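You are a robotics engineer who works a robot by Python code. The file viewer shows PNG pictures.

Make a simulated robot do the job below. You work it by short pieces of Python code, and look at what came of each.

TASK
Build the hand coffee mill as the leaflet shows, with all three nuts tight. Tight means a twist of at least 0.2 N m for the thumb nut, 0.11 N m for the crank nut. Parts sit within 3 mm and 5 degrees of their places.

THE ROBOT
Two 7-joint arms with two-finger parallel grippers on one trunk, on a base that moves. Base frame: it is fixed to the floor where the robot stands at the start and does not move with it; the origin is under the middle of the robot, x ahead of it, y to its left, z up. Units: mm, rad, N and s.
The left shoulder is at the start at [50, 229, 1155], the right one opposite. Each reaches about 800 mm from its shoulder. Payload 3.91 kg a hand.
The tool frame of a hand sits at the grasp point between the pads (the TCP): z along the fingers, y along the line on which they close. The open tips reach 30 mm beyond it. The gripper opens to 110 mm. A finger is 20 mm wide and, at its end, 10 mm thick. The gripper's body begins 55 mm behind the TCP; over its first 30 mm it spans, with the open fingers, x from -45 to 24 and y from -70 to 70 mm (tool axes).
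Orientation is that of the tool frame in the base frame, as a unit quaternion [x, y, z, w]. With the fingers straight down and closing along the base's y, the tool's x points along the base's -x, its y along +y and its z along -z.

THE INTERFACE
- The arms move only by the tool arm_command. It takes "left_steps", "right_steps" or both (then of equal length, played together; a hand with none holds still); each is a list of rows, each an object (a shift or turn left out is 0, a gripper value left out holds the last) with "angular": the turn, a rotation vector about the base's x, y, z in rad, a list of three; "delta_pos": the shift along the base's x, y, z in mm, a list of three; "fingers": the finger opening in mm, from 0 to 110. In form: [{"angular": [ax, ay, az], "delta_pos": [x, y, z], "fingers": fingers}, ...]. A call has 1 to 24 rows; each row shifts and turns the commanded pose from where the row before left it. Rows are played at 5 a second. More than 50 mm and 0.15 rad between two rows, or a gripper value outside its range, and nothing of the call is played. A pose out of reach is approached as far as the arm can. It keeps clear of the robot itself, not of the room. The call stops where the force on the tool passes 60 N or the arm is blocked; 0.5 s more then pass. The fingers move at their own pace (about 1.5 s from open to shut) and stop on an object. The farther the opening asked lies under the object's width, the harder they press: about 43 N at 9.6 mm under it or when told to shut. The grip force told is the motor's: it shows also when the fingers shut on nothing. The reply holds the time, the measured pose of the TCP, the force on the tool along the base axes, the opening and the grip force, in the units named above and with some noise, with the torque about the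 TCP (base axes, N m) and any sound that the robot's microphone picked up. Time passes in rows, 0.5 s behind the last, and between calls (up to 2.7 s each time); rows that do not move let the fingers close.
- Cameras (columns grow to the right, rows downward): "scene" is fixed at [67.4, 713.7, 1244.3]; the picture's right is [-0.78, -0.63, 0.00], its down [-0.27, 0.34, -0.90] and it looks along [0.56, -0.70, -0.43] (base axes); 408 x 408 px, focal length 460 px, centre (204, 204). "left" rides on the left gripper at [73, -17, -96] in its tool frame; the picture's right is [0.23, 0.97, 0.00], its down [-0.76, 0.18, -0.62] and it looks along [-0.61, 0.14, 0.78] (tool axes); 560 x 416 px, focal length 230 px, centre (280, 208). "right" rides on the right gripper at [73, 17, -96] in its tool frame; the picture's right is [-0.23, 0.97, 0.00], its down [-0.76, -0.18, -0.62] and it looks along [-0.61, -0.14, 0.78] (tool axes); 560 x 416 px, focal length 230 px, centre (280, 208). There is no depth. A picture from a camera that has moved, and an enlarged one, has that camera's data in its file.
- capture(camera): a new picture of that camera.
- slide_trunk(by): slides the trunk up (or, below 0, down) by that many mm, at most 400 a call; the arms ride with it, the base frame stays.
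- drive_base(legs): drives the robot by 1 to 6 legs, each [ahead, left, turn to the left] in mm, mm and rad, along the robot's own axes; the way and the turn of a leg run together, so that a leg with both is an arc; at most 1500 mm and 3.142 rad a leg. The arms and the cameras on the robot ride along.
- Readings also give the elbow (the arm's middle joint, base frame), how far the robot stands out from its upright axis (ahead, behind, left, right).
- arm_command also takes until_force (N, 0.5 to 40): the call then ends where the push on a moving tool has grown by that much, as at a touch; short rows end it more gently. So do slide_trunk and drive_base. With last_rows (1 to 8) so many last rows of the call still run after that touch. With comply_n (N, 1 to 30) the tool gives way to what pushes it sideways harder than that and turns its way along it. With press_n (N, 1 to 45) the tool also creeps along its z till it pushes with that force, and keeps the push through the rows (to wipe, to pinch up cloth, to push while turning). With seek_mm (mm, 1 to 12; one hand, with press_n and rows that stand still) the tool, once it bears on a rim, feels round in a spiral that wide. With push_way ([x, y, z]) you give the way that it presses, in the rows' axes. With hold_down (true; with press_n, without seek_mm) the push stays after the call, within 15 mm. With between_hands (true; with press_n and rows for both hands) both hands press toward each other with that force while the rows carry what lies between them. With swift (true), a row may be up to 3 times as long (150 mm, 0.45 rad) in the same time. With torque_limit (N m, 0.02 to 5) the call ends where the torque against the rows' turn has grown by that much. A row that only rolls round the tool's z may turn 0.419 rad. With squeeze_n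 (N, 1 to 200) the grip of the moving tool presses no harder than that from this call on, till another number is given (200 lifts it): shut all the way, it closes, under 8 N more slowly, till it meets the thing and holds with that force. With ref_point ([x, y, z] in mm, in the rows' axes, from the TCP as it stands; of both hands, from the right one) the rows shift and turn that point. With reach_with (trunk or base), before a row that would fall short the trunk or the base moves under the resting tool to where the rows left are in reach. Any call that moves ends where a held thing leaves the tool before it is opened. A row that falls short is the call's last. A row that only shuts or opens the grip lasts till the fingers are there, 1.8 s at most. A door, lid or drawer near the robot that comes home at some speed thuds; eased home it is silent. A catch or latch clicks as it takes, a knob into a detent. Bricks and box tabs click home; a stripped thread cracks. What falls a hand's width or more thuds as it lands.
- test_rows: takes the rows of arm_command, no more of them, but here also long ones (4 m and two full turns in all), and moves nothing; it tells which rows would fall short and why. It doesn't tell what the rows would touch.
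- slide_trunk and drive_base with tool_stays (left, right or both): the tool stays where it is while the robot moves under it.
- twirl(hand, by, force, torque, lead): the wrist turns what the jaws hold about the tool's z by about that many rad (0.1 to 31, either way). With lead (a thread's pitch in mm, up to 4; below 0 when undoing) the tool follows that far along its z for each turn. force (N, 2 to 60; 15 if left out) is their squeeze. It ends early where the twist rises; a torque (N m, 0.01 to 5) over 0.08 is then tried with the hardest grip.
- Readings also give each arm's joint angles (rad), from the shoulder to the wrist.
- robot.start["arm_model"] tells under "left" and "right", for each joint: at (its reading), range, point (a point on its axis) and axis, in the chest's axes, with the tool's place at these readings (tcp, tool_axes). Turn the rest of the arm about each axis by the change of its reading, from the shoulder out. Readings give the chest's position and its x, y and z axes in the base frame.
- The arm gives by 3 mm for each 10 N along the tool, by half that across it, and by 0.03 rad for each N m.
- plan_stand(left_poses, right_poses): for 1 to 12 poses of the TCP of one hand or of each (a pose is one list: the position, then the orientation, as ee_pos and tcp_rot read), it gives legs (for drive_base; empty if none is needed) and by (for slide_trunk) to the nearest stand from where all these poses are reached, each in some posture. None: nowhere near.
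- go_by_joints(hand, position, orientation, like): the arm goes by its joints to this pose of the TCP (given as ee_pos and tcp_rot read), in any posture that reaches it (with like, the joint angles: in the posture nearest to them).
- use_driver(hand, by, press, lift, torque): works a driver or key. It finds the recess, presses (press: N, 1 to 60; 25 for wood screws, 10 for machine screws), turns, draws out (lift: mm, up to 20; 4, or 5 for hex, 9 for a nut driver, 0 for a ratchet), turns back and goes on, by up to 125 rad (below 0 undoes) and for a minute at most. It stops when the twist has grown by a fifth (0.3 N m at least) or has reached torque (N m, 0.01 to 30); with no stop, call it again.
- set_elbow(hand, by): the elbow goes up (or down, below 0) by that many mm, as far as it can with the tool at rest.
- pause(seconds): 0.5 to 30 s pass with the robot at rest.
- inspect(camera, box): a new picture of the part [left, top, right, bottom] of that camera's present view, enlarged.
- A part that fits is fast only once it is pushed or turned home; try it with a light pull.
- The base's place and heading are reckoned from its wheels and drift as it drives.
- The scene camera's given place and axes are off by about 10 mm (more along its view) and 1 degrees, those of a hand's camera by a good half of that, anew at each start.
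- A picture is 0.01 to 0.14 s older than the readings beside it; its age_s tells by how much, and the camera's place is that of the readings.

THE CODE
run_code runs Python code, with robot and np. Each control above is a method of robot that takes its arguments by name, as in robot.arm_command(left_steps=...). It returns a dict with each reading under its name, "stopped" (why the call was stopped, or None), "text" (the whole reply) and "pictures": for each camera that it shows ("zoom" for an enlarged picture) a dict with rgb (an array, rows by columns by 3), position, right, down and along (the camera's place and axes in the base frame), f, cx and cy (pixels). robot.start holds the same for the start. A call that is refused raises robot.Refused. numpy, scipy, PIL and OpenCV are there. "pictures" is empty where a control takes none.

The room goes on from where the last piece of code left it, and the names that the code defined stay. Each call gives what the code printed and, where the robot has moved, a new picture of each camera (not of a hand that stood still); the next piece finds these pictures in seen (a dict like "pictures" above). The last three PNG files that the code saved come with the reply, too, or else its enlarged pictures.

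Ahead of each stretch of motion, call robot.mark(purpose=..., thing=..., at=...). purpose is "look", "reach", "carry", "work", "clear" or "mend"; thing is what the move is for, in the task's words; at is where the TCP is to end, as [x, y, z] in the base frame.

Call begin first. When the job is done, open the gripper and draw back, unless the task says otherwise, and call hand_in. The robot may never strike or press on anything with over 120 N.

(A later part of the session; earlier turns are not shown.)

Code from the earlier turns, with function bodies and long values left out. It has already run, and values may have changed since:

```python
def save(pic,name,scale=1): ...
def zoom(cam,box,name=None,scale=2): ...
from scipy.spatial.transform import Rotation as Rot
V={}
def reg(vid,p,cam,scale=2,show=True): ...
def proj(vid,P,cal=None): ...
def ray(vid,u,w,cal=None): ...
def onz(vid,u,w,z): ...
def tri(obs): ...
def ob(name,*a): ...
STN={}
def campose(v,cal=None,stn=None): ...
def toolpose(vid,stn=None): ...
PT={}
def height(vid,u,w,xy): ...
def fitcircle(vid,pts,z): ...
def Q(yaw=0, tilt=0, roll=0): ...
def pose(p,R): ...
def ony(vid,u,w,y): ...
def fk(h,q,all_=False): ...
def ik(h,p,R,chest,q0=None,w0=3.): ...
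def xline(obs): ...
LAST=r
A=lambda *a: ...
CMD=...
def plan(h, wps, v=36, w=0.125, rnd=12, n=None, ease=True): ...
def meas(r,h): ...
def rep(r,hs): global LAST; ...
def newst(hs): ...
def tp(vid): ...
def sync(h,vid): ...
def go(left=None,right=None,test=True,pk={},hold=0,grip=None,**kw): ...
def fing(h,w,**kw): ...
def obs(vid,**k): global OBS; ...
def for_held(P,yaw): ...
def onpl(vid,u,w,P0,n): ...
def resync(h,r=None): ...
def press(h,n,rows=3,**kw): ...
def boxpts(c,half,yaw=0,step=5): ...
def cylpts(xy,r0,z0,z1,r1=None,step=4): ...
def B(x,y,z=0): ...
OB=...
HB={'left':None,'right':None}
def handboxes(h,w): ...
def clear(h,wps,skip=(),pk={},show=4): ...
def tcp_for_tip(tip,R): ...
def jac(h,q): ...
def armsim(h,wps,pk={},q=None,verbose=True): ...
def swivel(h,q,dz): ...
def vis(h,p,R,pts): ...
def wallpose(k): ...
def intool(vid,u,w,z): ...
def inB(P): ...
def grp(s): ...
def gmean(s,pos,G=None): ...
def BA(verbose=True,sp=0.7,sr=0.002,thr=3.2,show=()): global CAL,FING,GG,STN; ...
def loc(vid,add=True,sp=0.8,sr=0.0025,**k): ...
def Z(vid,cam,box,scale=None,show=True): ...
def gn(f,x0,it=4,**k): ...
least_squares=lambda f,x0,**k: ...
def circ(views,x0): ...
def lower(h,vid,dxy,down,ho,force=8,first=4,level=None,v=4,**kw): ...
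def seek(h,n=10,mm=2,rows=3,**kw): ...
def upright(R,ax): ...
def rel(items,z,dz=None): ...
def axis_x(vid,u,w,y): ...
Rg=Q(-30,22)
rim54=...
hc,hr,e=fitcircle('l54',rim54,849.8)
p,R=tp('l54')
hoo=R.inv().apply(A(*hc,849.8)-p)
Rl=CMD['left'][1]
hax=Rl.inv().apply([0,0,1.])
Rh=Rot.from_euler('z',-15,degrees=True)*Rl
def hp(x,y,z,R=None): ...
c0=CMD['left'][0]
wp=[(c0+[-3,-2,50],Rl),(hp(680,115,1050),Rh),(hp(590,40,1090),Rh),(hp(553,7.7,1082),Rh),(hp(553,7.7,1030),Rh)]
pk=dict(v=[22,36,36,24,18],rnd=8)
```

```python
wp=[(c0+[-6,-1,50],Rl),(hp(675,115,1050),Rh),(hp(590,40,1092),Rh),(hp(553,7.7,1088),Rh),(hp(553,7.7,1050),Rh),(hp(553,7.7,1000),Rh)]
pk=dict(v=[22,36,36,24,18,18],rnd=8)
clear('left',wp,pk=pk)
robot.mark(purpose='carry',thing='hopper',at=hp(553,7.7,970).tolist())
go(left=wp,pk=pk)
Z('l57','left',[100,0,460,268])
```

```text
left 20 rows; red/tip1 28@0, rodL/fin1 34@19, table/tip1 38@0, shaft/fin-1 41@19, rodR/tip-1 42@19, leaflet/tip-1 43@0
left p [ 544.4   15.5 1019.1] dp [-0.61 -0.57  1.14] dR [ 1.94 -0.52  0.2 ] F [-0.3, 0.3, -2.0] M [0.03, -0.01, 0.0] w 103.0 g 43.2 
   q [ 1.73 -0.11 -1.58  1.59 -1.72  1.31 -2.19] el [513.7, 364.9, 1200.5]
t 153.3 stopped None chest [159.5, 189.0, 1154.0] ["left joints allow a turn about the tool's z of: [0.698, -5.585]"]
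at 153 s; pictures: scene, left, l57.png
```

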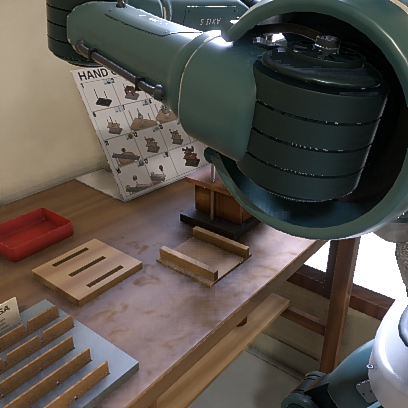

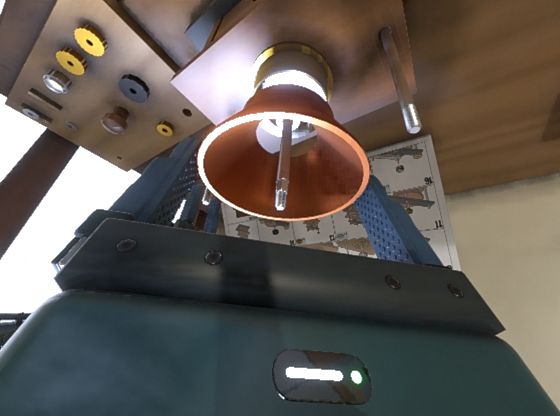

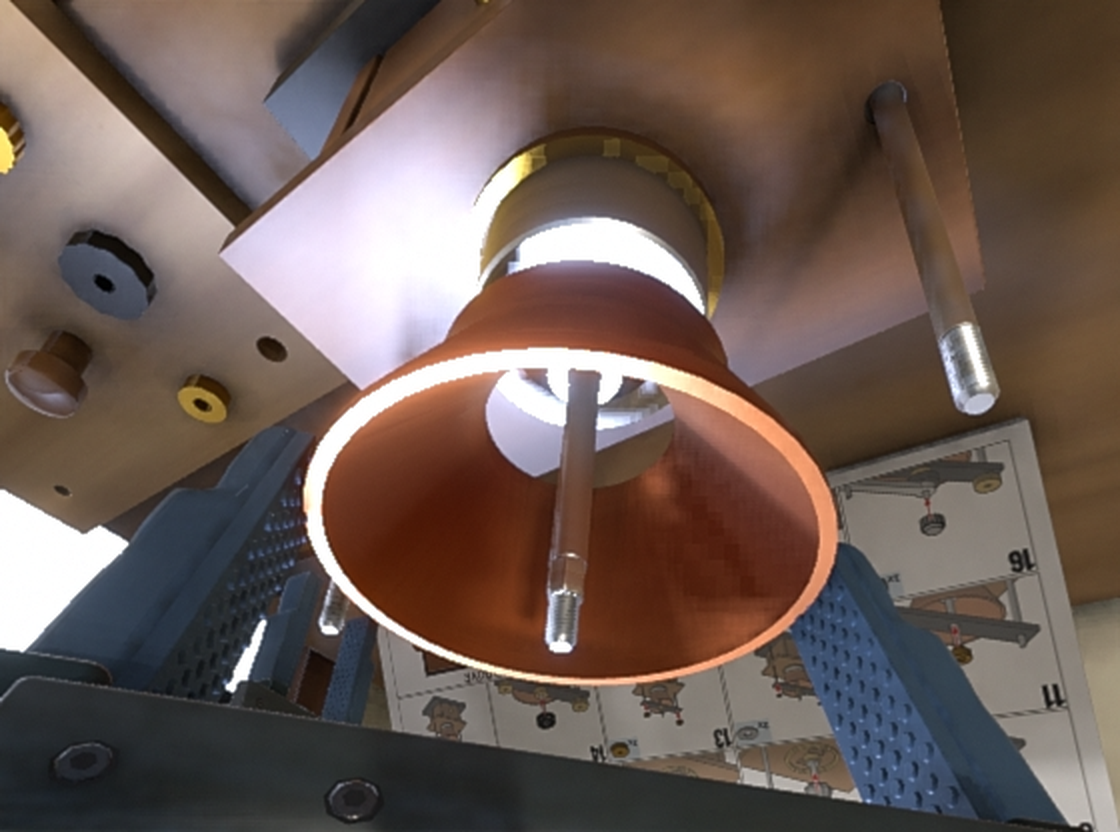

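```python
for n in ['uFR','uBL','rodLtop','rodRtop','bushB','wheel','trayhole','bFR']: print(n,proj('l57',PT[n]))
loc('l57',uFR=(220,254),uBL=(984,287),rodLtop=(978,403),rodRtop=(329,629),bushB=(203,403),wheel=(104,283),trayhole=(62,491))
p,R=tp('l57'); rc=p+R.apply(hoo); print('rim',rc,R.apply(hax))
print('rim fit',fitcircle('l57',[(305,495),(345,415),(440,364),(550,347),(680,370),(790,440),(838,530),(795,618),(700,672),(600,686),(450,660),(345,587)],rc[2]))
print('foot',fitcircle('l57',[(452,322),(482,290),(525,268),(585,260),(650,278),(700,313),(721,345)],rc[2]-48.3))
print('ring',fitcircle('l57',[(484,280),(505,243),(545,222),(592,215),(645,229),(687,263),(705,300)],929.3))
print('shaft',onz('l57',561,645,1018.7))
```

```text
uFR [219.5  251.18]
uBL [992.47 283.33]
rodLtop [986.9  397.87]
rodRtop [332.5  627.99]
bushB [203.74 403.78]
wheel [105.5  281.47]
trayhole [ 63.93 488.43]
bFR [265.26 100.14]
loc [-0.56  0.98  0.39] [1.09 0.59 2.06] res {}
 tool [ 544.82   15.69 1019.09] vs cmd [-0.19 -0.37  1.12] [1.34 0.68 0.33]
rim [ 552.8     7.35 1001.11] [ 0. -0.  1.]
rim fit (array([552.54,   8.  ]), np.float64(51.43983168502788), np.float64(1.2069681254518585))
foot (array([551.63,   8.12]), np.float64(33.913221025256526), np.float64(0.2732930141540848))
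ring (array([551.04,   9.22]), np.float64(28.688894168977427), np.float64(0.5819752147350137))
shaft [ 552.98    7.97 1018.7 ]
at 153 s; pictures: none, as the robot has not moved
```

```python
lower('left','l57',(0.4,0.2),40,hoo,force=6,first=14,v=4)
Z('l58','left',[100,0,460,268])
```

```text
sync [-0.19 -0.37  1.12] [1.34 0.68 0.33]
left p [545.4  16.5 989.5] dp [ 0.18  0.61 10.41] dR [-0.11  1.22 -2.45] F [-0.2, -0.4, 0.3] M [-0.05, 0.02, -0.01] w 103.0 g 42.9 
   q [ 1.68 -0.1  -1.63  1.6  -1.77  1.26 -2.17] el [514.9, 367.3, 1188.5]
t 155.8 stopped stopped in row 10 (left hand): the force on the tool changed by as much as was asked; the commanded pose now lies on the row's line, as far along as the tool got chest [159.4, 189.1, 1153.9] ["left joints allow a turn about the tool's z of: [0.698, -5.585]", "stopped in row 10 (left hand): the force on the tool changed by as much as was asked; the commanded pose now lies on the row's line, as far along as the tool got"]
sank 29.600000000000023
at 156 s; pictures: scene, left, l58.png
```

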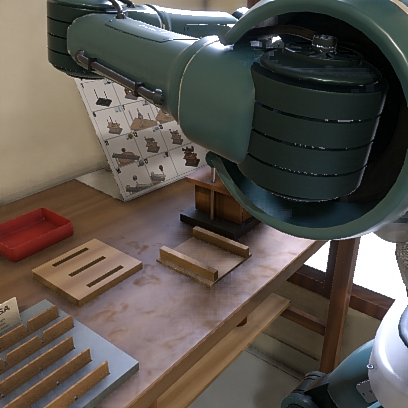

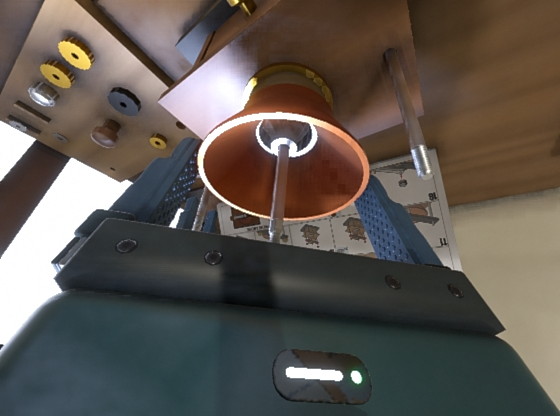

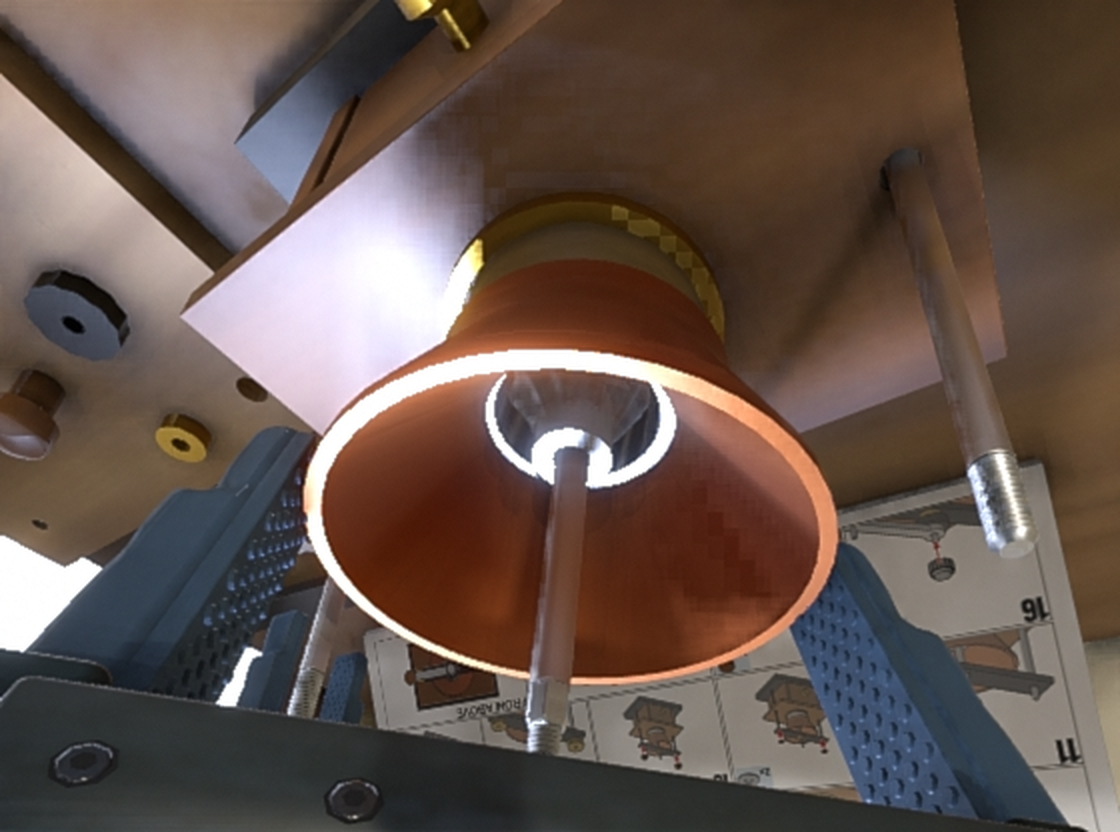

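```python
loc('l58',uFR=(183,317),uBL=(1005,356),rodLtop=(1016,549),bushB=(180,445),wheel=(73,324),trayhole=(40,524))
p,R=tp('l58'); rc=p+R.apply(hoo); print('rim',rc,R.apply(hax))
for z in (928,930,932):
    print(z,'throat',fitcircle('l58',[(486,410),(492,438),(512,465),(535,480),(600,488),(640,476),(668,447),(676,420),(668,395),(492,387)],z),'ring inner',fitcircle('l58',[(495,410),(501,436),(520,459),(620,474),(645,457),(660,425),(655,395),(501,385)],z))
print('rim fit',fitcircle('l58',[(305,495),(345,415),(440,364),(550,347),(680,370),(790,440),(838,530),(795,618),(700,672),(600,686),(450,660),(345,587)],rc[2]))
```

```text
loc [-0.68  0.05  0.85] [ 1.44 -1.16  2.27] res {}
 tool [545.01  16.44 991.15] vs cmd [-0.39 -0.06  1.65] [-1.59 -2.47  0.93]
rim [553.04   8.08 973.2 ] [-0.  0.  1.]
928 throat (array([555.99,   6.29]), np.float64(22.44410272493816), np.float64(0.36620654046058476)) ring inner (array([554.96,   6.32]), np.float64(19.730427963364225), np.float64(0.32542323916239013))
930 throat (array([554.47,   7.37]), np.float64(22.099362682328643), np.float64(0.3605816304376894)) ring inner (array([553.46,   7.4 ]), np.float64(19.42736979882518), np.float64(0.32042475815516624))
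932 throat (array([552.95,   8.45]), np.float64(21.754622639741036), np.float64(0.3549567204149042)) ring inner (array([551.95,   8.49]), np.float64(19.124311634276964), np.float64(0.3154262771447556))
rim fit (array([552.85,   8.69]), np.float64(51.55169594814238), np.float64(1.2983368916748788))
at 156 s; pictures: none, as the robot has not moved
```

```python
sync('left','l58')
c0=CMD['left'][0]
for P_,yaw in [((470,215,1055),-55),((450,200,1055),-50),((490,230,1055),-60)]:
    wp=[(c0+[-2,2,8],None,110),(c0+[-12,12,75],None),(A(*P_),Q(yaw,30))]
    pk=dict(v=[8,26,36],rnd=8)
    clear('left',wp,pk=pk); go(left=wp,pk=pk,test='only')
save(V['r39'],'r39.png',2)
```

```text
sync [-0.39 -0.06  1.65] [-1.59 -2.47  0.93]
left 11 rows; rodL/fin1 24@0, shaft/body 33@0, ringburr/tip-1 36@0, rodR/tip-1 43@0, cone/tip-1 43@0, top/tip1 61@0
TEST 11 every row is in reach
left 11 rows; rodL/fin1 24@0, shaft/body 33@0, ringburr/tip-1 35@0, rodR/tip-1 43@0, cone/tip-1 43@0, top/tip1 61@0
TEST 11 every row is in reach
left 12 rows; rodL/fin1 24@0, shaft/body 33@0, ringburr/tip-1 35@0, rodR/tip-1 42@0, cone/tip-1 43@0, top/tip1 61@0
TEST 12 every row is in reach
at 156 s; pictures: scene, r39.png
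```

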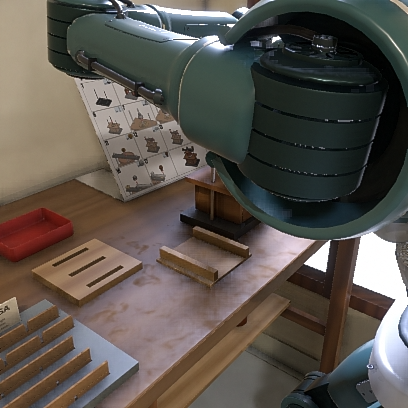

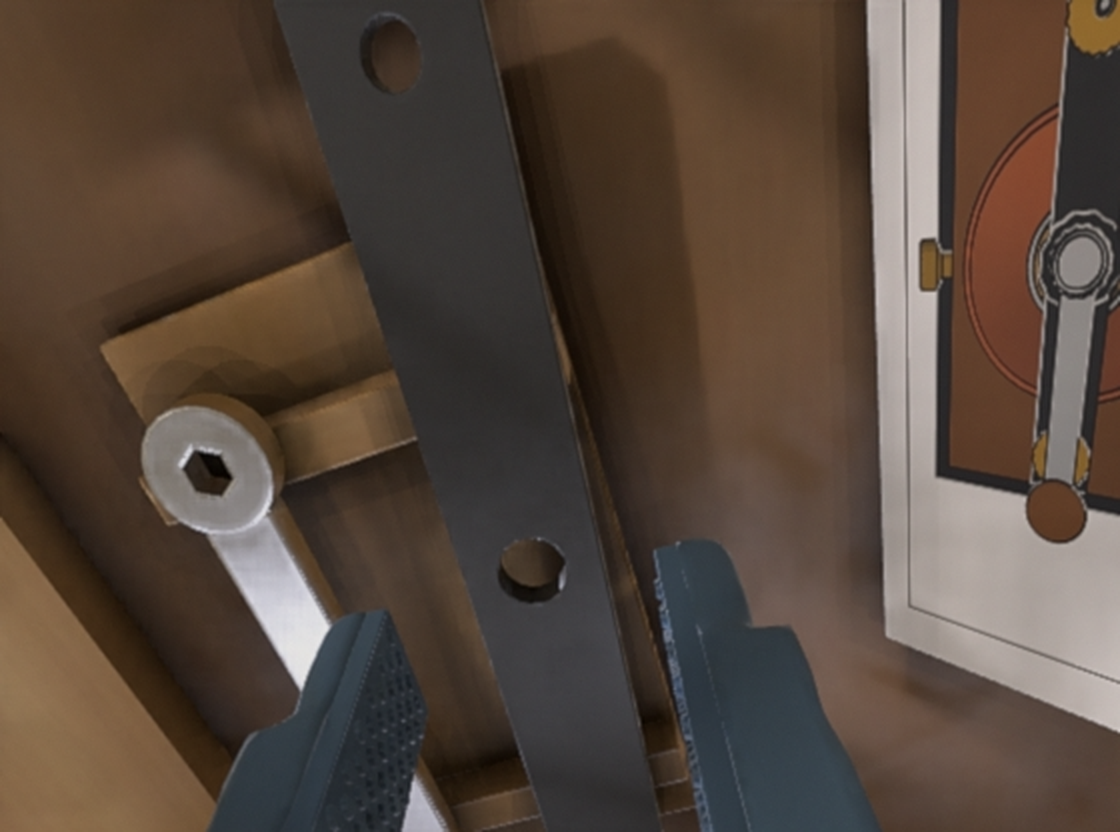

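```python
OB['hopper']=np.vstack([cylpts((553,7.8),34,924,935),cylpts((553,7.8),34,935,972,52)])
wp=[(c0+[-0.5,0.5,16],None),(c0+[-8,8,70],None),(A(470,215,1055),Q(-55,30))]
pk=dict(v=[10,26,36],rnd=8)
robot.mark(purpose='clear',thing='hopper',at=[470,215,1055])
fing('left',110)
clear('left',wp,pk=pk); go(left=wp,pk=pk)
Z('l59','left',[150,30,430,238])
```

```text
left p [545.9  16.2 990.4] dp [ 0.89 -0.24 -0.75] dR [ 0.37  2.02 -1.42] F [-0.5, -0.4, -0.1] M [-0.01, -0.01, -0.03] w 110.2 g 0.0 
   q [ 1.68 -0.1  -1.63  1.6  -1.77  1.26 -2.17] el [518.0, 368.8, 1185.6]
t 156.3 stopped None chest [159.4, 189.1, 1154.0] ["left joints allow a turn about the tool's z of: [0.698, -5.585]"]
left 11 rows; hopper/tip-1 3@0, rodL/fin1 24@0, shaft/body 33@0, ringburr/tip-1 40@0, rodR/tip-1 42@0, cone/tip-1 50@0
left p [ 471.7  214.9 1052.7] dp [ 1.7 -0.1 -2.3] dR [2.99 4.76 2.44] F [0.5, -0.7, 0.4] M [0.01, 0.02, -0.03] w 110.2 g 0.0 
   q [ 1.74  0.64 -1.45  2.42 -1.71  1.27 -2.25] el [466.3, 586.7, 1200.7]
t 159.0 stopped None chest [159.5, 189.0, 1154.0] ["left joints allow a turn about the tool's z of: [0.698, -5.236]"]
at 159 s; pictures: scene, left, l59.png
```

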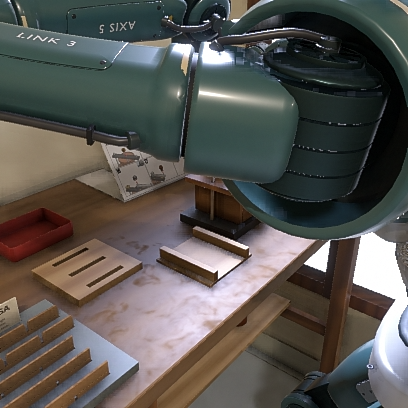

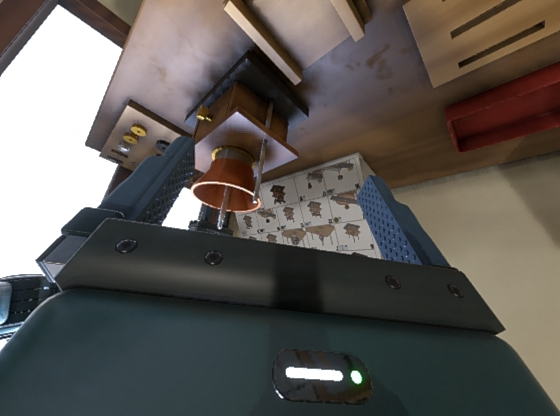

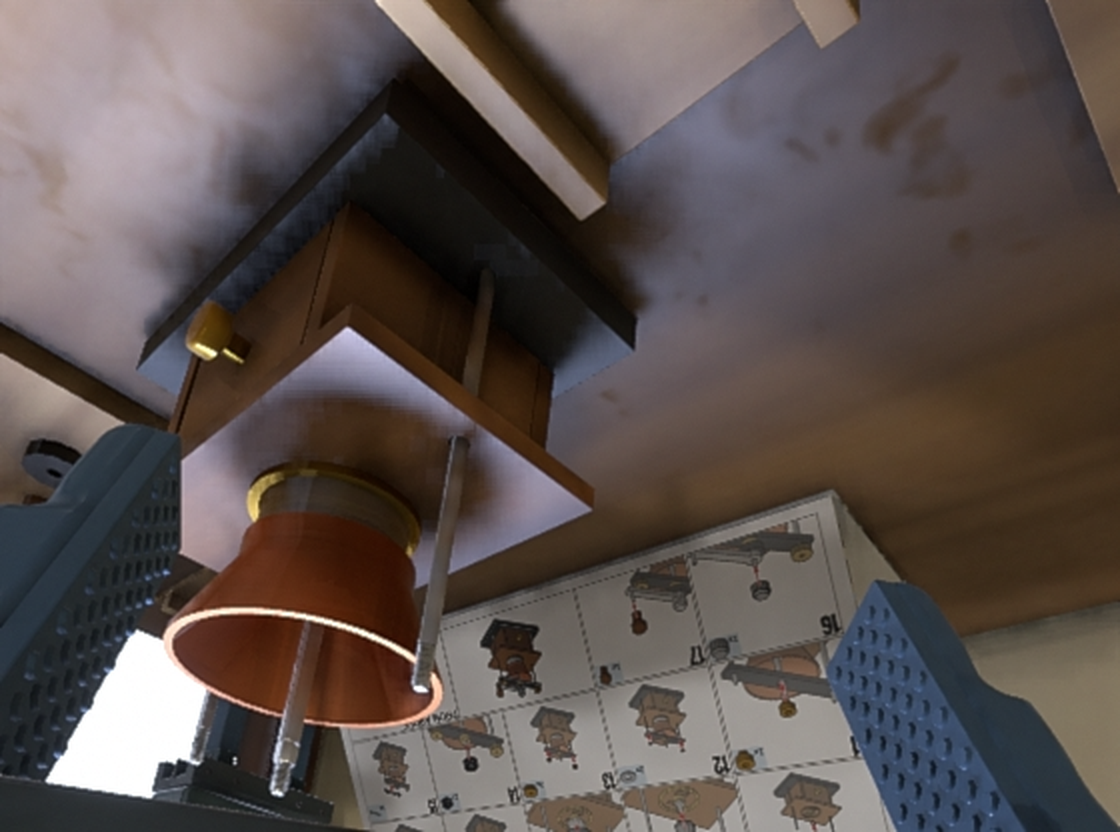

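```python
for n in ['uFL','uBL','rodLtop','rodRtop','bFL','bBL','bFR']: print(n,proj('l59',PT[n]))
loc('l59',uFL=(347,326),uBL=(592,509),rodLtop=(421,688),rodRtop=(196,760),bFL=(386,113),bBL=(634,349),bFR=(136,366))
for z in (971,972,973): print(z,fitcircle('l59',[(165,640),(185,615),(255,607),(330,620),(400,652),(441,692),(425,715),(370,726),(250,712),(185,677)],z))
print('shaft',onz('l59',279,792,1018.7))
Z('l60','left',[170,150,290,240])
sync('right','r39')
```

```text
uFL [344.24 324.04]
uBL [591.27 506.99]
rodLtop [417.2  686.29]
rodRtop [191.89 760.91]
bFL [382.33 110.14]
bBL [631.29 349.3 ]
bFR [132.37 368.75]
loc [-0.88  0.31 -0.19] [-2.17  0.43 -0.65] res {'bFR': [-0.4, 3.0]}
 tool [ 471.53  213.86 1053.83] vs cmd [ 1.53 -1.14 -1.17] [-1.26  2.87  4.13]
971 (array([555.55,   3.31]), np.float64(52.9021219786249), np.float64(3.1884926883327864))
972 (array([554.33,   5.48]), np.float64(52.51012299572805), np.float64(3.164866303540151))
973 (array([553.11,   7.64]), np.float64(52.118124012826286), np.float64(3.141239918726029))
shaft [ 553.73    8.04 1018.7 ]
sync [2.1  1.6  3.21] [2.51 4.45 0.92]
at 159 s; pictures: l60.png
```

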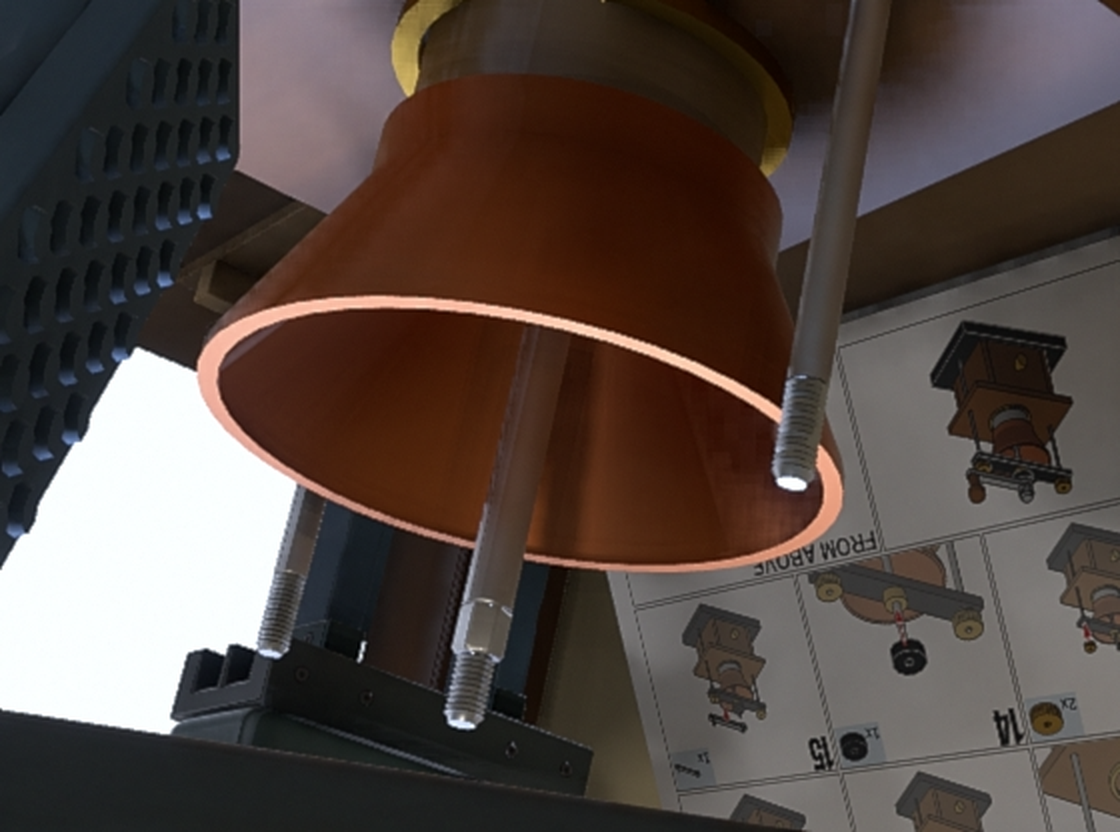

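```python
Rb=Q(-94.85,10)
pb=A(679.0,-257.0,821.8)-Rb.apply([0,0,24.0]); print(pb)
wp=[(pb+[0,0,14],Rb,36),(pb,Rb,36)]
pk=dict(v=[16,8],rnd=4)
clear('right',wp,pk=pk)
robot.mark(purpose='reach',thing='bridge',at=pb.tolist())
go(right=wp,pk=pk)
Z('r40','right',[110,10,450,263])
```

```text
[ 679.35 -252.85  845.44]
right 5 rows; bridge/tip-1 6@2, crank/tip-1 11@2, table/tip-1 13@4, leaflet/tip1 42@4, tray/tip-1 65@4, top/cam 90@4
right p [ 678.9 -253.6  846.3] dp [-0.45 -0.75  0.86] dR [ 2.8  -3.66 -4.55] F [-0.1, 0.1, 0.8] M [0.0, 0.03, -0.01] w 35.8 g 0.0 
   q [ 1.58  0.93 -2.01  1.24 -1.58  1.23 -1.15] el [409.2, -278.4, 1148.3]
t 160.6 stopped None chest [159.4, 189.1, 1154.0] ["right joints allow a turn about the tool's z of: [4.014, -1.745]"]
at 161 s; pictures: scene, right, r40.png
```

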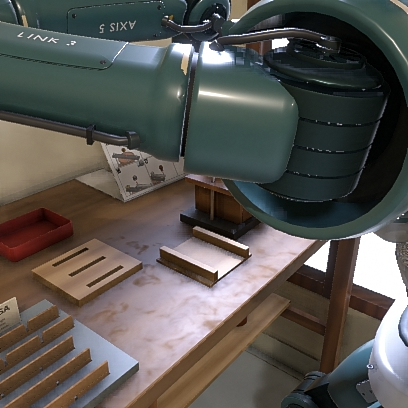

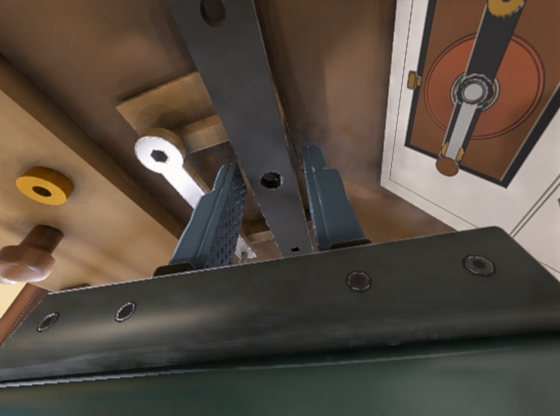

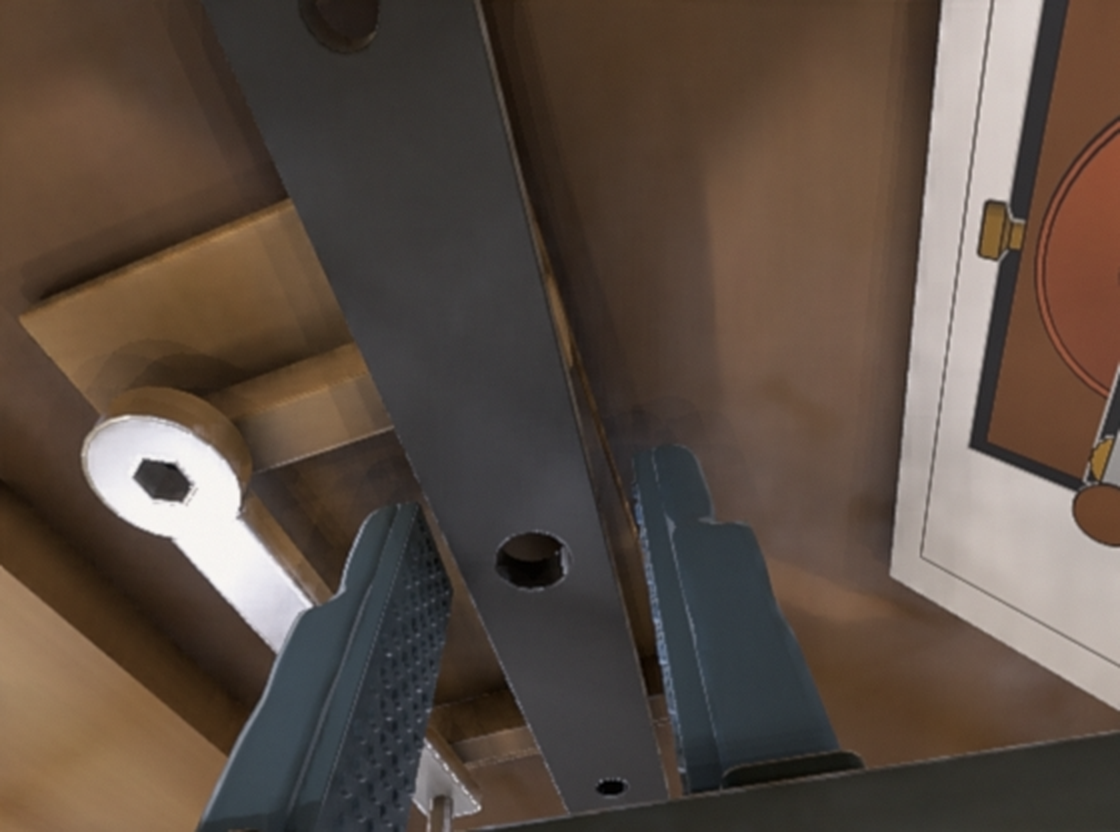

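```python
Z('r41','right',[90,0,430,253],show=False)
for n in ['brL','brC','brR','crankH']: print(n,proj('r40',PT[n]))
loc('r40',brL=(339,10),brC=(534,560),brR=(612,787),crankH=(164,480))
p,R=tp('r40')
for n in ['brL','brC','brR']: print(n,R.inv().apply(PT[n]-p))
```

```text
brL [336.9    2.31]
brC [533.1  560.97]
brR [610.96 788.07]
crankH [158.69 480.78]
loc [0.27 0.55 0.86] [ 0.39  0.8  -1.51] res {}
 tool [ 680.24 -251.66  846.97] vs cmd [0.89 1.19 1.53] [ 3.14 -2.77 -5.03]
brL [71.89 -1.36  9.02]
brC [-1.73 -0.8  21.74]
brR [-75.52  -0.68  34.48]
at 161 s; pictures: 365_zoom.png
```

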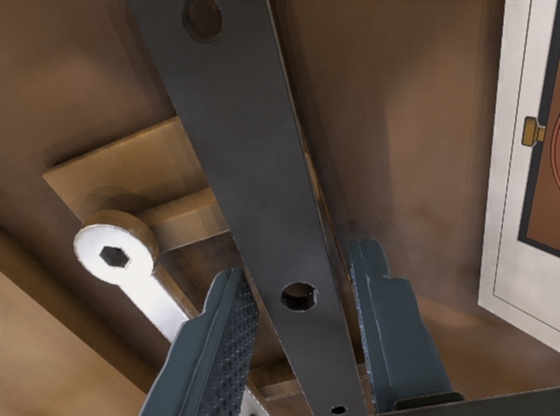

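```python
fing('right',10)
Z('r42','right',[90,0,440,260])
```

```text
right p [ 678.9 -253.6  846.4] dp [-0.45 -0.75  0.96] dR [ 2.8  -3.66 -4.55] F [0.3, -0.2, 0.0] M [0.0, 0.03, 0.0] w 25.3 g 43.2 
   q [ 1.58  0.93 -2.01  1.24 -1.58  1.23 -1.15] el [409.2, -278.4, 1148.3]
t 161.4 stopped None chest [159.4, 189.1, 1154.0] ["right joints allow a turn about the tool's z of: [4.014, -1.745]"]
at 161 s; pictures: scene, right, r42.png
```

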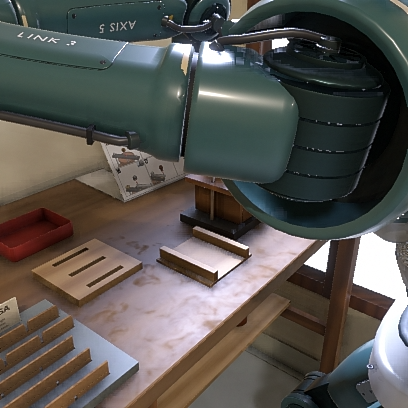

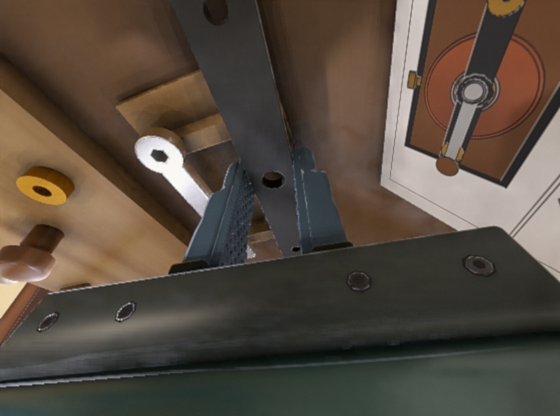

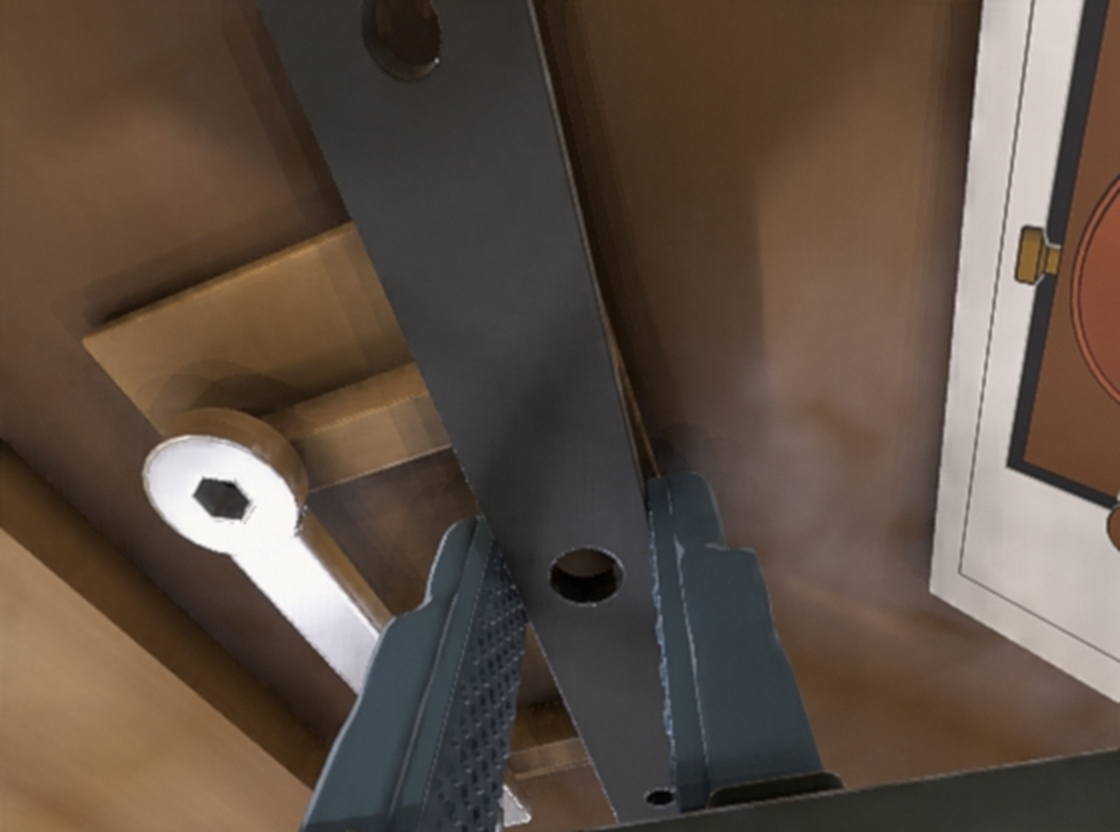

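```python
STN[V['r42']['st']]=STN[V['r40']['st']].copy()
loc('r42',crankH=(221,498))
p,R=tp('r42')
hs={n:onz('r42',*uv,825.85) for n,uv in dict(L=(402,31),C=(586,576),R=(659,797)).items()}
ht={n:R.inv().apply(q-p) for n,q in hs.items()}; print(hs,ht)
sync('right','r42'); Rr=CMD['right'][1]
az=np.degrees(np.arctan2(*(hs['L']-hs['R'])[[1,0]])); azr=np.degrees(np.arctan2(*(PT['rodLtop']-PT['rodRtop'])[[1,0]])); print(az,azr,np.linalg.norm(hs['L']-hs['R']))
Rp=Rot.from_euler('z',azr-az,degrees=True)*Rr; bmid=(ht['L']+ht['R'])/2
def bp(x,y,z,R=None): return A(x,y,z)-(Rp if R is None else R).apply(bmid)
bax=Rr.inv().apply([0,0,1.])
HB['right']=(bmid-4*bax,A(13,89,4),Rr.inv()*Rot.from_euler('z',az-90,degrees=True),25)
OBb=OB.pop('bridge',None)
c0=CMD['right'][0]
wp=[(c0+[-2,0,40],Rr),(bp(640,-190,1000),Rp),(bp(575,-40,1048),Rp),(bp(553,7.7,1044),Rp),(bp(553,7.7,1033),Rp)]
pk=dict(v=[20,38,38,24,10],rnd=8)
clear('right',wp,pk=pk,show=6); go(right=wp,pk=pk,test='only'); armsim('right',wp,pk)
```

```text
loc [-0.29  0.06  0.19] [-0.03  0.42 -0.17] res {}
 tool [ 679.77 -252.21  846.43] vs cmd [0.42 0.63 1.  ] [ 2.76 -2.61 -3.88]
{'L': array([ 685.87, -182.6 ,  825.85]), 'C': array([ 679.34, -257.03,  825.85]), 'R': array([ 672.42, -331.36,  825.85])} {'L': array([72.37, -0.12,  8.35]), 'C': array([-1.25, -0.05, 21.1 ]), 'R': array([-74.8 ,  -0.37,  33.85])}
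sync [0.42 0.63 1.  ] [ 2.76 -2.61 -3.88]
84.83184254341367 91.0056047780307 149.3603701470725
right 16 rows; shaft/held 6@15, table/tip-1 16@0, crank/tip-1 16@0, rodR/held 31@15, rodL/held 31@15, hopper/held 42@8, leaflet/tip1 48@0, top/held 69@5
TEST 16 every row is in reach
right q end [ 2.02  0.73 -1.81  2.   -1.31  1.65 -0.37] elbow end [ 431.38 -231.65 1256.27] min y [ 377.5  -296.86 1201.07] joint margin [0.92 1.13 0.56 0.51 1.27 0.3  1.86]
at 161 s; pictures: scene
```

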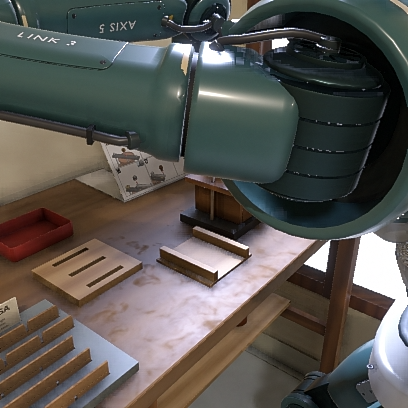

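```python
robot.mark(purpose='carry',thing='bridge',at=bp(553,7.7,980).tolist())
go(right=wp,pk=pk)
Z('r43','right',[90,0,440,260]); Z('l61','left',[170,150,290,240])
```

```text
right p [ 550.8   11.4 1050.8] dp [-2.31 -1.1  -2.78] dR [-5.46  2.47 -0.79] F [0.4, -0.2, -3.3] M [0.0, 0.03, -0.01] w 25.3 g 42.5 
   q [ 2.03  0.72 -1.82  2.   -1.3   1.65 -0.36] el [433.5, -225.6, 1259.9]
t 164.9 stopped None chest [159.6, 189.1, 1154.0] ["right joints allow a turn about the tool's z of: [3.665, -2.618]"]
at 165 s; pictures: scene, right, r43.png, l61.png
```

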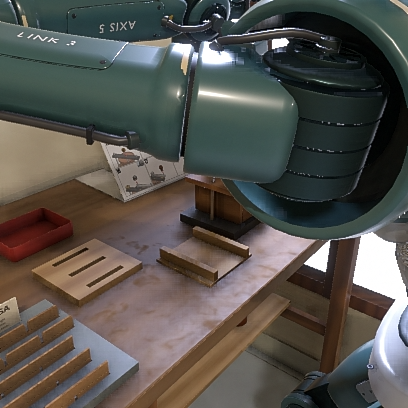

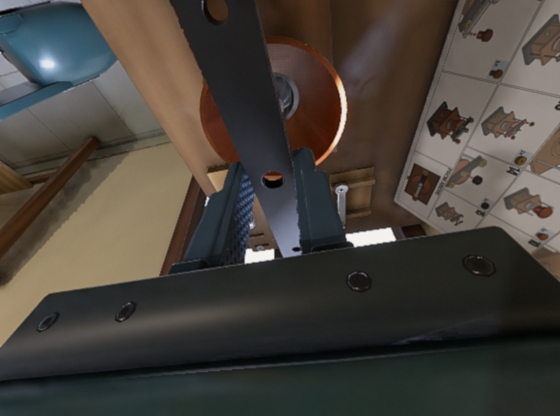

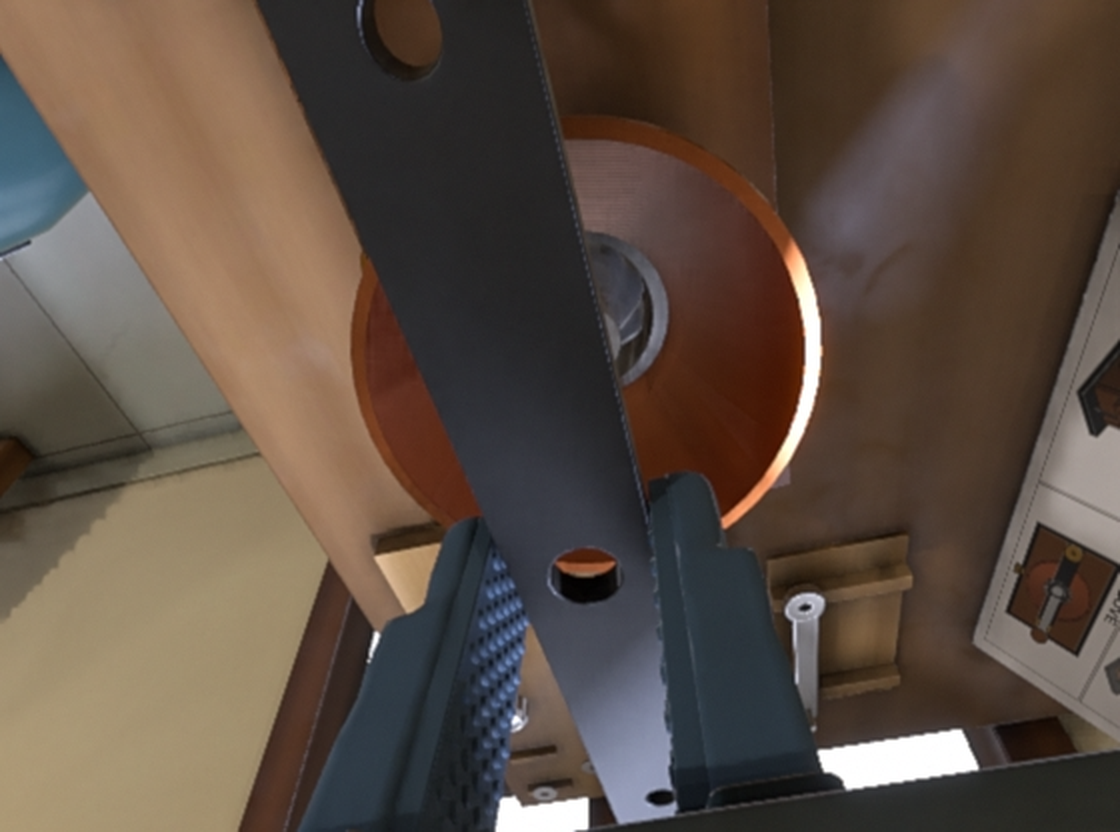

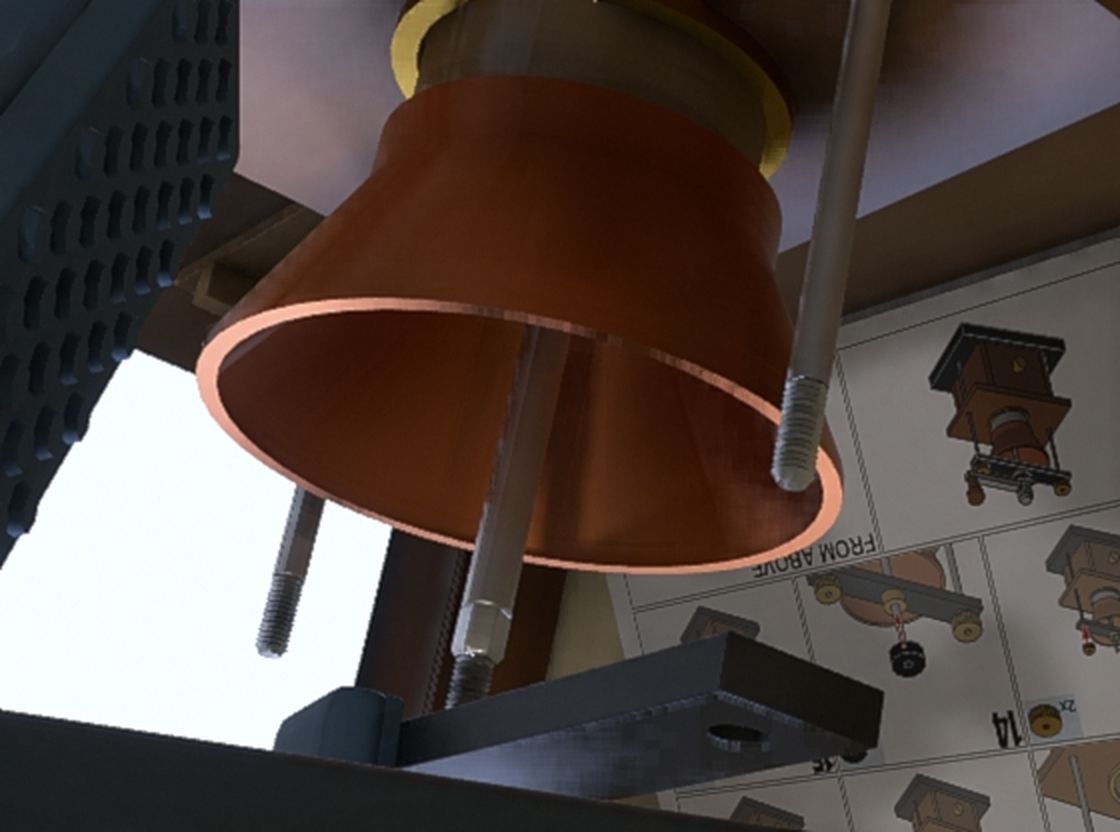

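```python
for n in ['uBR','crankH','tFL','wash2','wash1','pinTop']: print(n,proj('r43',PT[n]))
loc('r43',uBR=(790,486),crankH=(805,607),tFL=(374,555),wash2=(544,793))
rimpts=[(351,350),(358,280),(368,425),(410,497),(600,115),(690,138),(765,195),(810,275),(822,350),(805,430),(765,490)]
print('rim',fitcircle('r43',rimpts,972))
loc('l61',rodLtop=(792,484),rodRtop=(269,654))
p,R=tp('r43'); H={n:p+R.apply(q) for n,q in ht.items()}; print(H)
print('pred L in left',proj('l61',H['L']),'obs 738,737', onz('l61',738,737,H['L'][2]))
c,d=ray('l61',738,737); e=H['L']-c; print('miss',(c+d*(e@d)/(d@d))-H['L'])
# bridge edge direction from left
print([onz('l61',*uv,H['L'][2]) for uv in [(716,690),(400,767),(878,746),(610,799)]])
```

```text
uBR [792.24 486.22]
crankH [805.29 609.76]
tFL [375.01 558.09]
wash2 [545.45 795.55]
wash1 [594.17 768.38]
pinTop [812.07 730.79]
loc [0.33 0.03 0.27] [-2.21  0.57  1.04] res {}
 tool [ 552.4    12.38 1051.44] vs cmd [-0.7  -0.12 -2.15] [-7.55  3.95  0.92]
rim (array([554.59,   9.03]), np.float64(51.87952444697514), np.float64(0.4988174168456112))
loc [-0.76 -0.11 -0.71] [-1.88  0.3  -0.52] res {'bFR': [-0.8, 3.5]}
 tool [ 471.48  213.37 1053.34] vs cmd [ 1.48 -1.63 -1.66] [0.43 3.32 4.79]
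{'L': array([ 550.84,   82.09, 1030.33]), 'C': array([ 552.42,    7.39, 1030.89]), 'R': array([ 553.6 ,  -67.24, 1031.45])}
pred L in left [742.48 733.02] obs 738,737 [ 551.77   80.05 1030.33]
miss [-0.29 -0.42  0.57]
[array([ 537.39,   93.29, 1030.33]), array([ 539.71,   16.95, 1030.33]), array([ 562.51,   95.32, 1030.33]), array([ 564.45,   34.84, 1030.33])]
at 165 s; pictures: none, as the robot has not moved
```

```python
lev=upright(R,bax)
lower('right','r43',(0.9,0.5),58,bmid,force=6,first=10,level=lev,v=4.5)
Z('r44','right',[90,0,440,260]); Z('l62','left',[170,150,290,240])
```

```text
sync [-0.7  -0.12 -2.15] [-7.55  3.95  0.92]
right p [ 553.2   11.6 1007.7] dp [-0.02 -1.13 14.26] dR [ 0.26 -5.93 -0.97] F [-0.4, 0.7, -2.8] M [0.01, 0.02, -0.01] w 25.3 g 42.6 
   q [ 1.94  0.73 -1.86  2.04 -1.4   1.57 -0.34] el [440.8, -233.1, 1236.7]
t 168.1 stopped stopped in row 13 (right hand): the force on the tool changed by as much as was asked; the commanded pose now lies on the row's line, as far along as the tool got chest [159.5, 189.1, 1154.0] ["right joints allow a turn about the tool's z of: [3.316, -2.618]", "stopped in row 13 (right hand): the force on the tool changed by as much as was asked; the commanded pose now lies on the row's line, as far along as the tool got"]
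sank 43.09999999999991
at 168 s; pictures: scene, right, r44.png, l62.png
```

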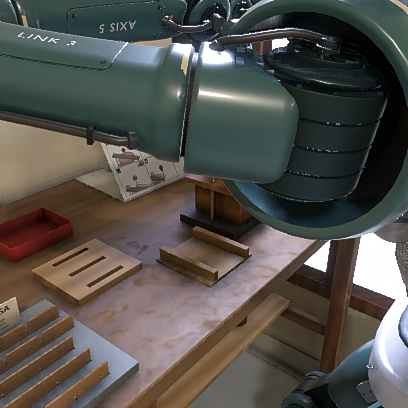

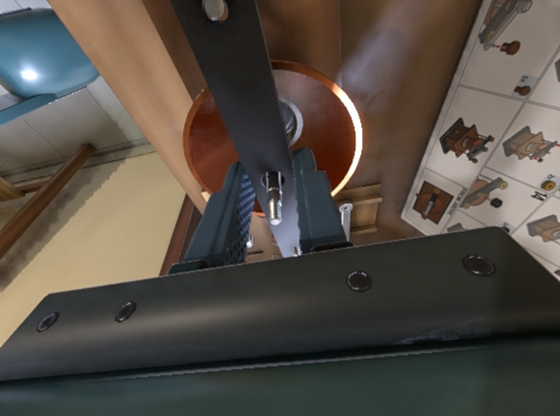

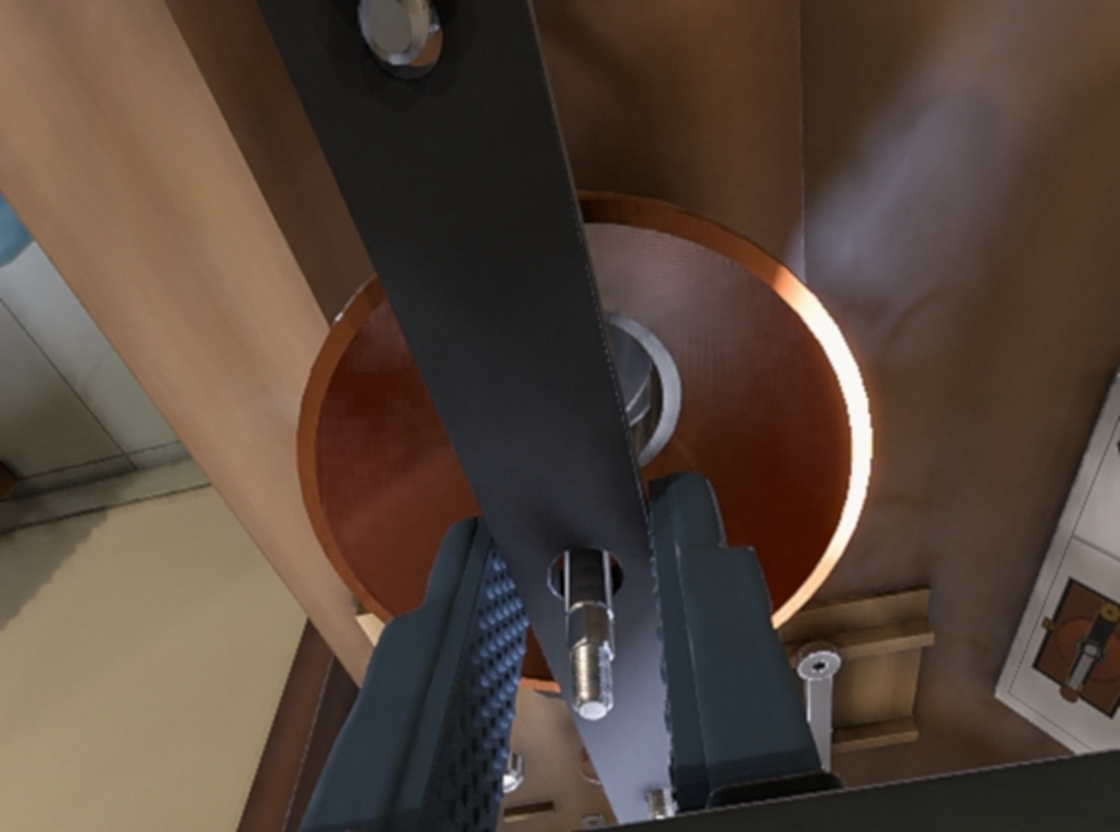

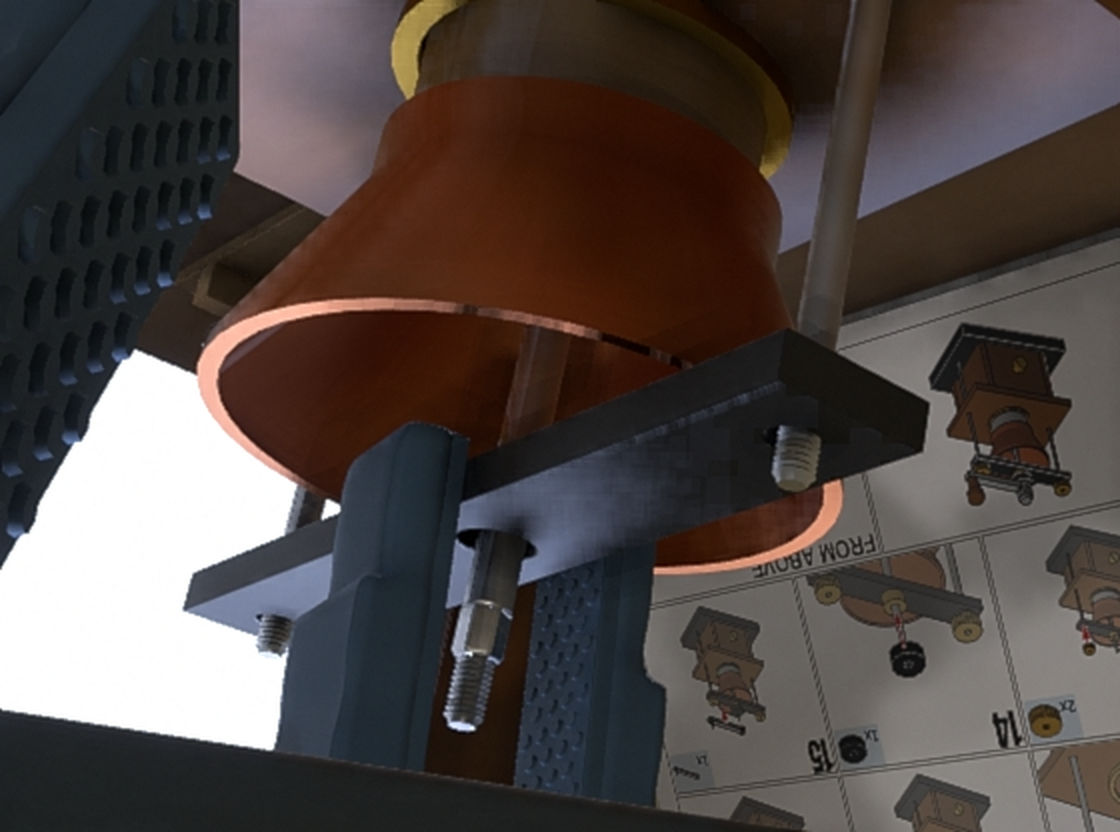

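```python
loc('r44',rodLtop=(391,22),crankH=(819,665))
p,R=tp('r44'); H={n:p+R.apply(q) for n,q in ht.items()}; print(H)
print('rodL',onz('r44',391,22,994.8),'shaft',onz('r44',593,711,1018.7))
Z('r45','right',[170,0,260,67]); Z('r46','right',[262,222,332,274]); Z('l63','left',[180,175,280,235])
```

```text
loc [ 0.06 -0.26 -0.12] [ 0.27  0.15 -0.12] res {}
 tool [ 552.59   11.48 1009.2 ] vs cmd [-0.61 -0.12  1.5 ] [-0.42 -3.97 -1.  ]
{'L': array([551.27,  81.34, 988.58]), 'C': array([552.76,   6.64, 988.62]), 'R': array([553.87, -68.  , 988.65])}
rodL [551.7   82.68 994.8 ] shaft [ 553.     6.4 1018.7]
at 168 s; pictures: r45.png, r46.png, l63.png
```

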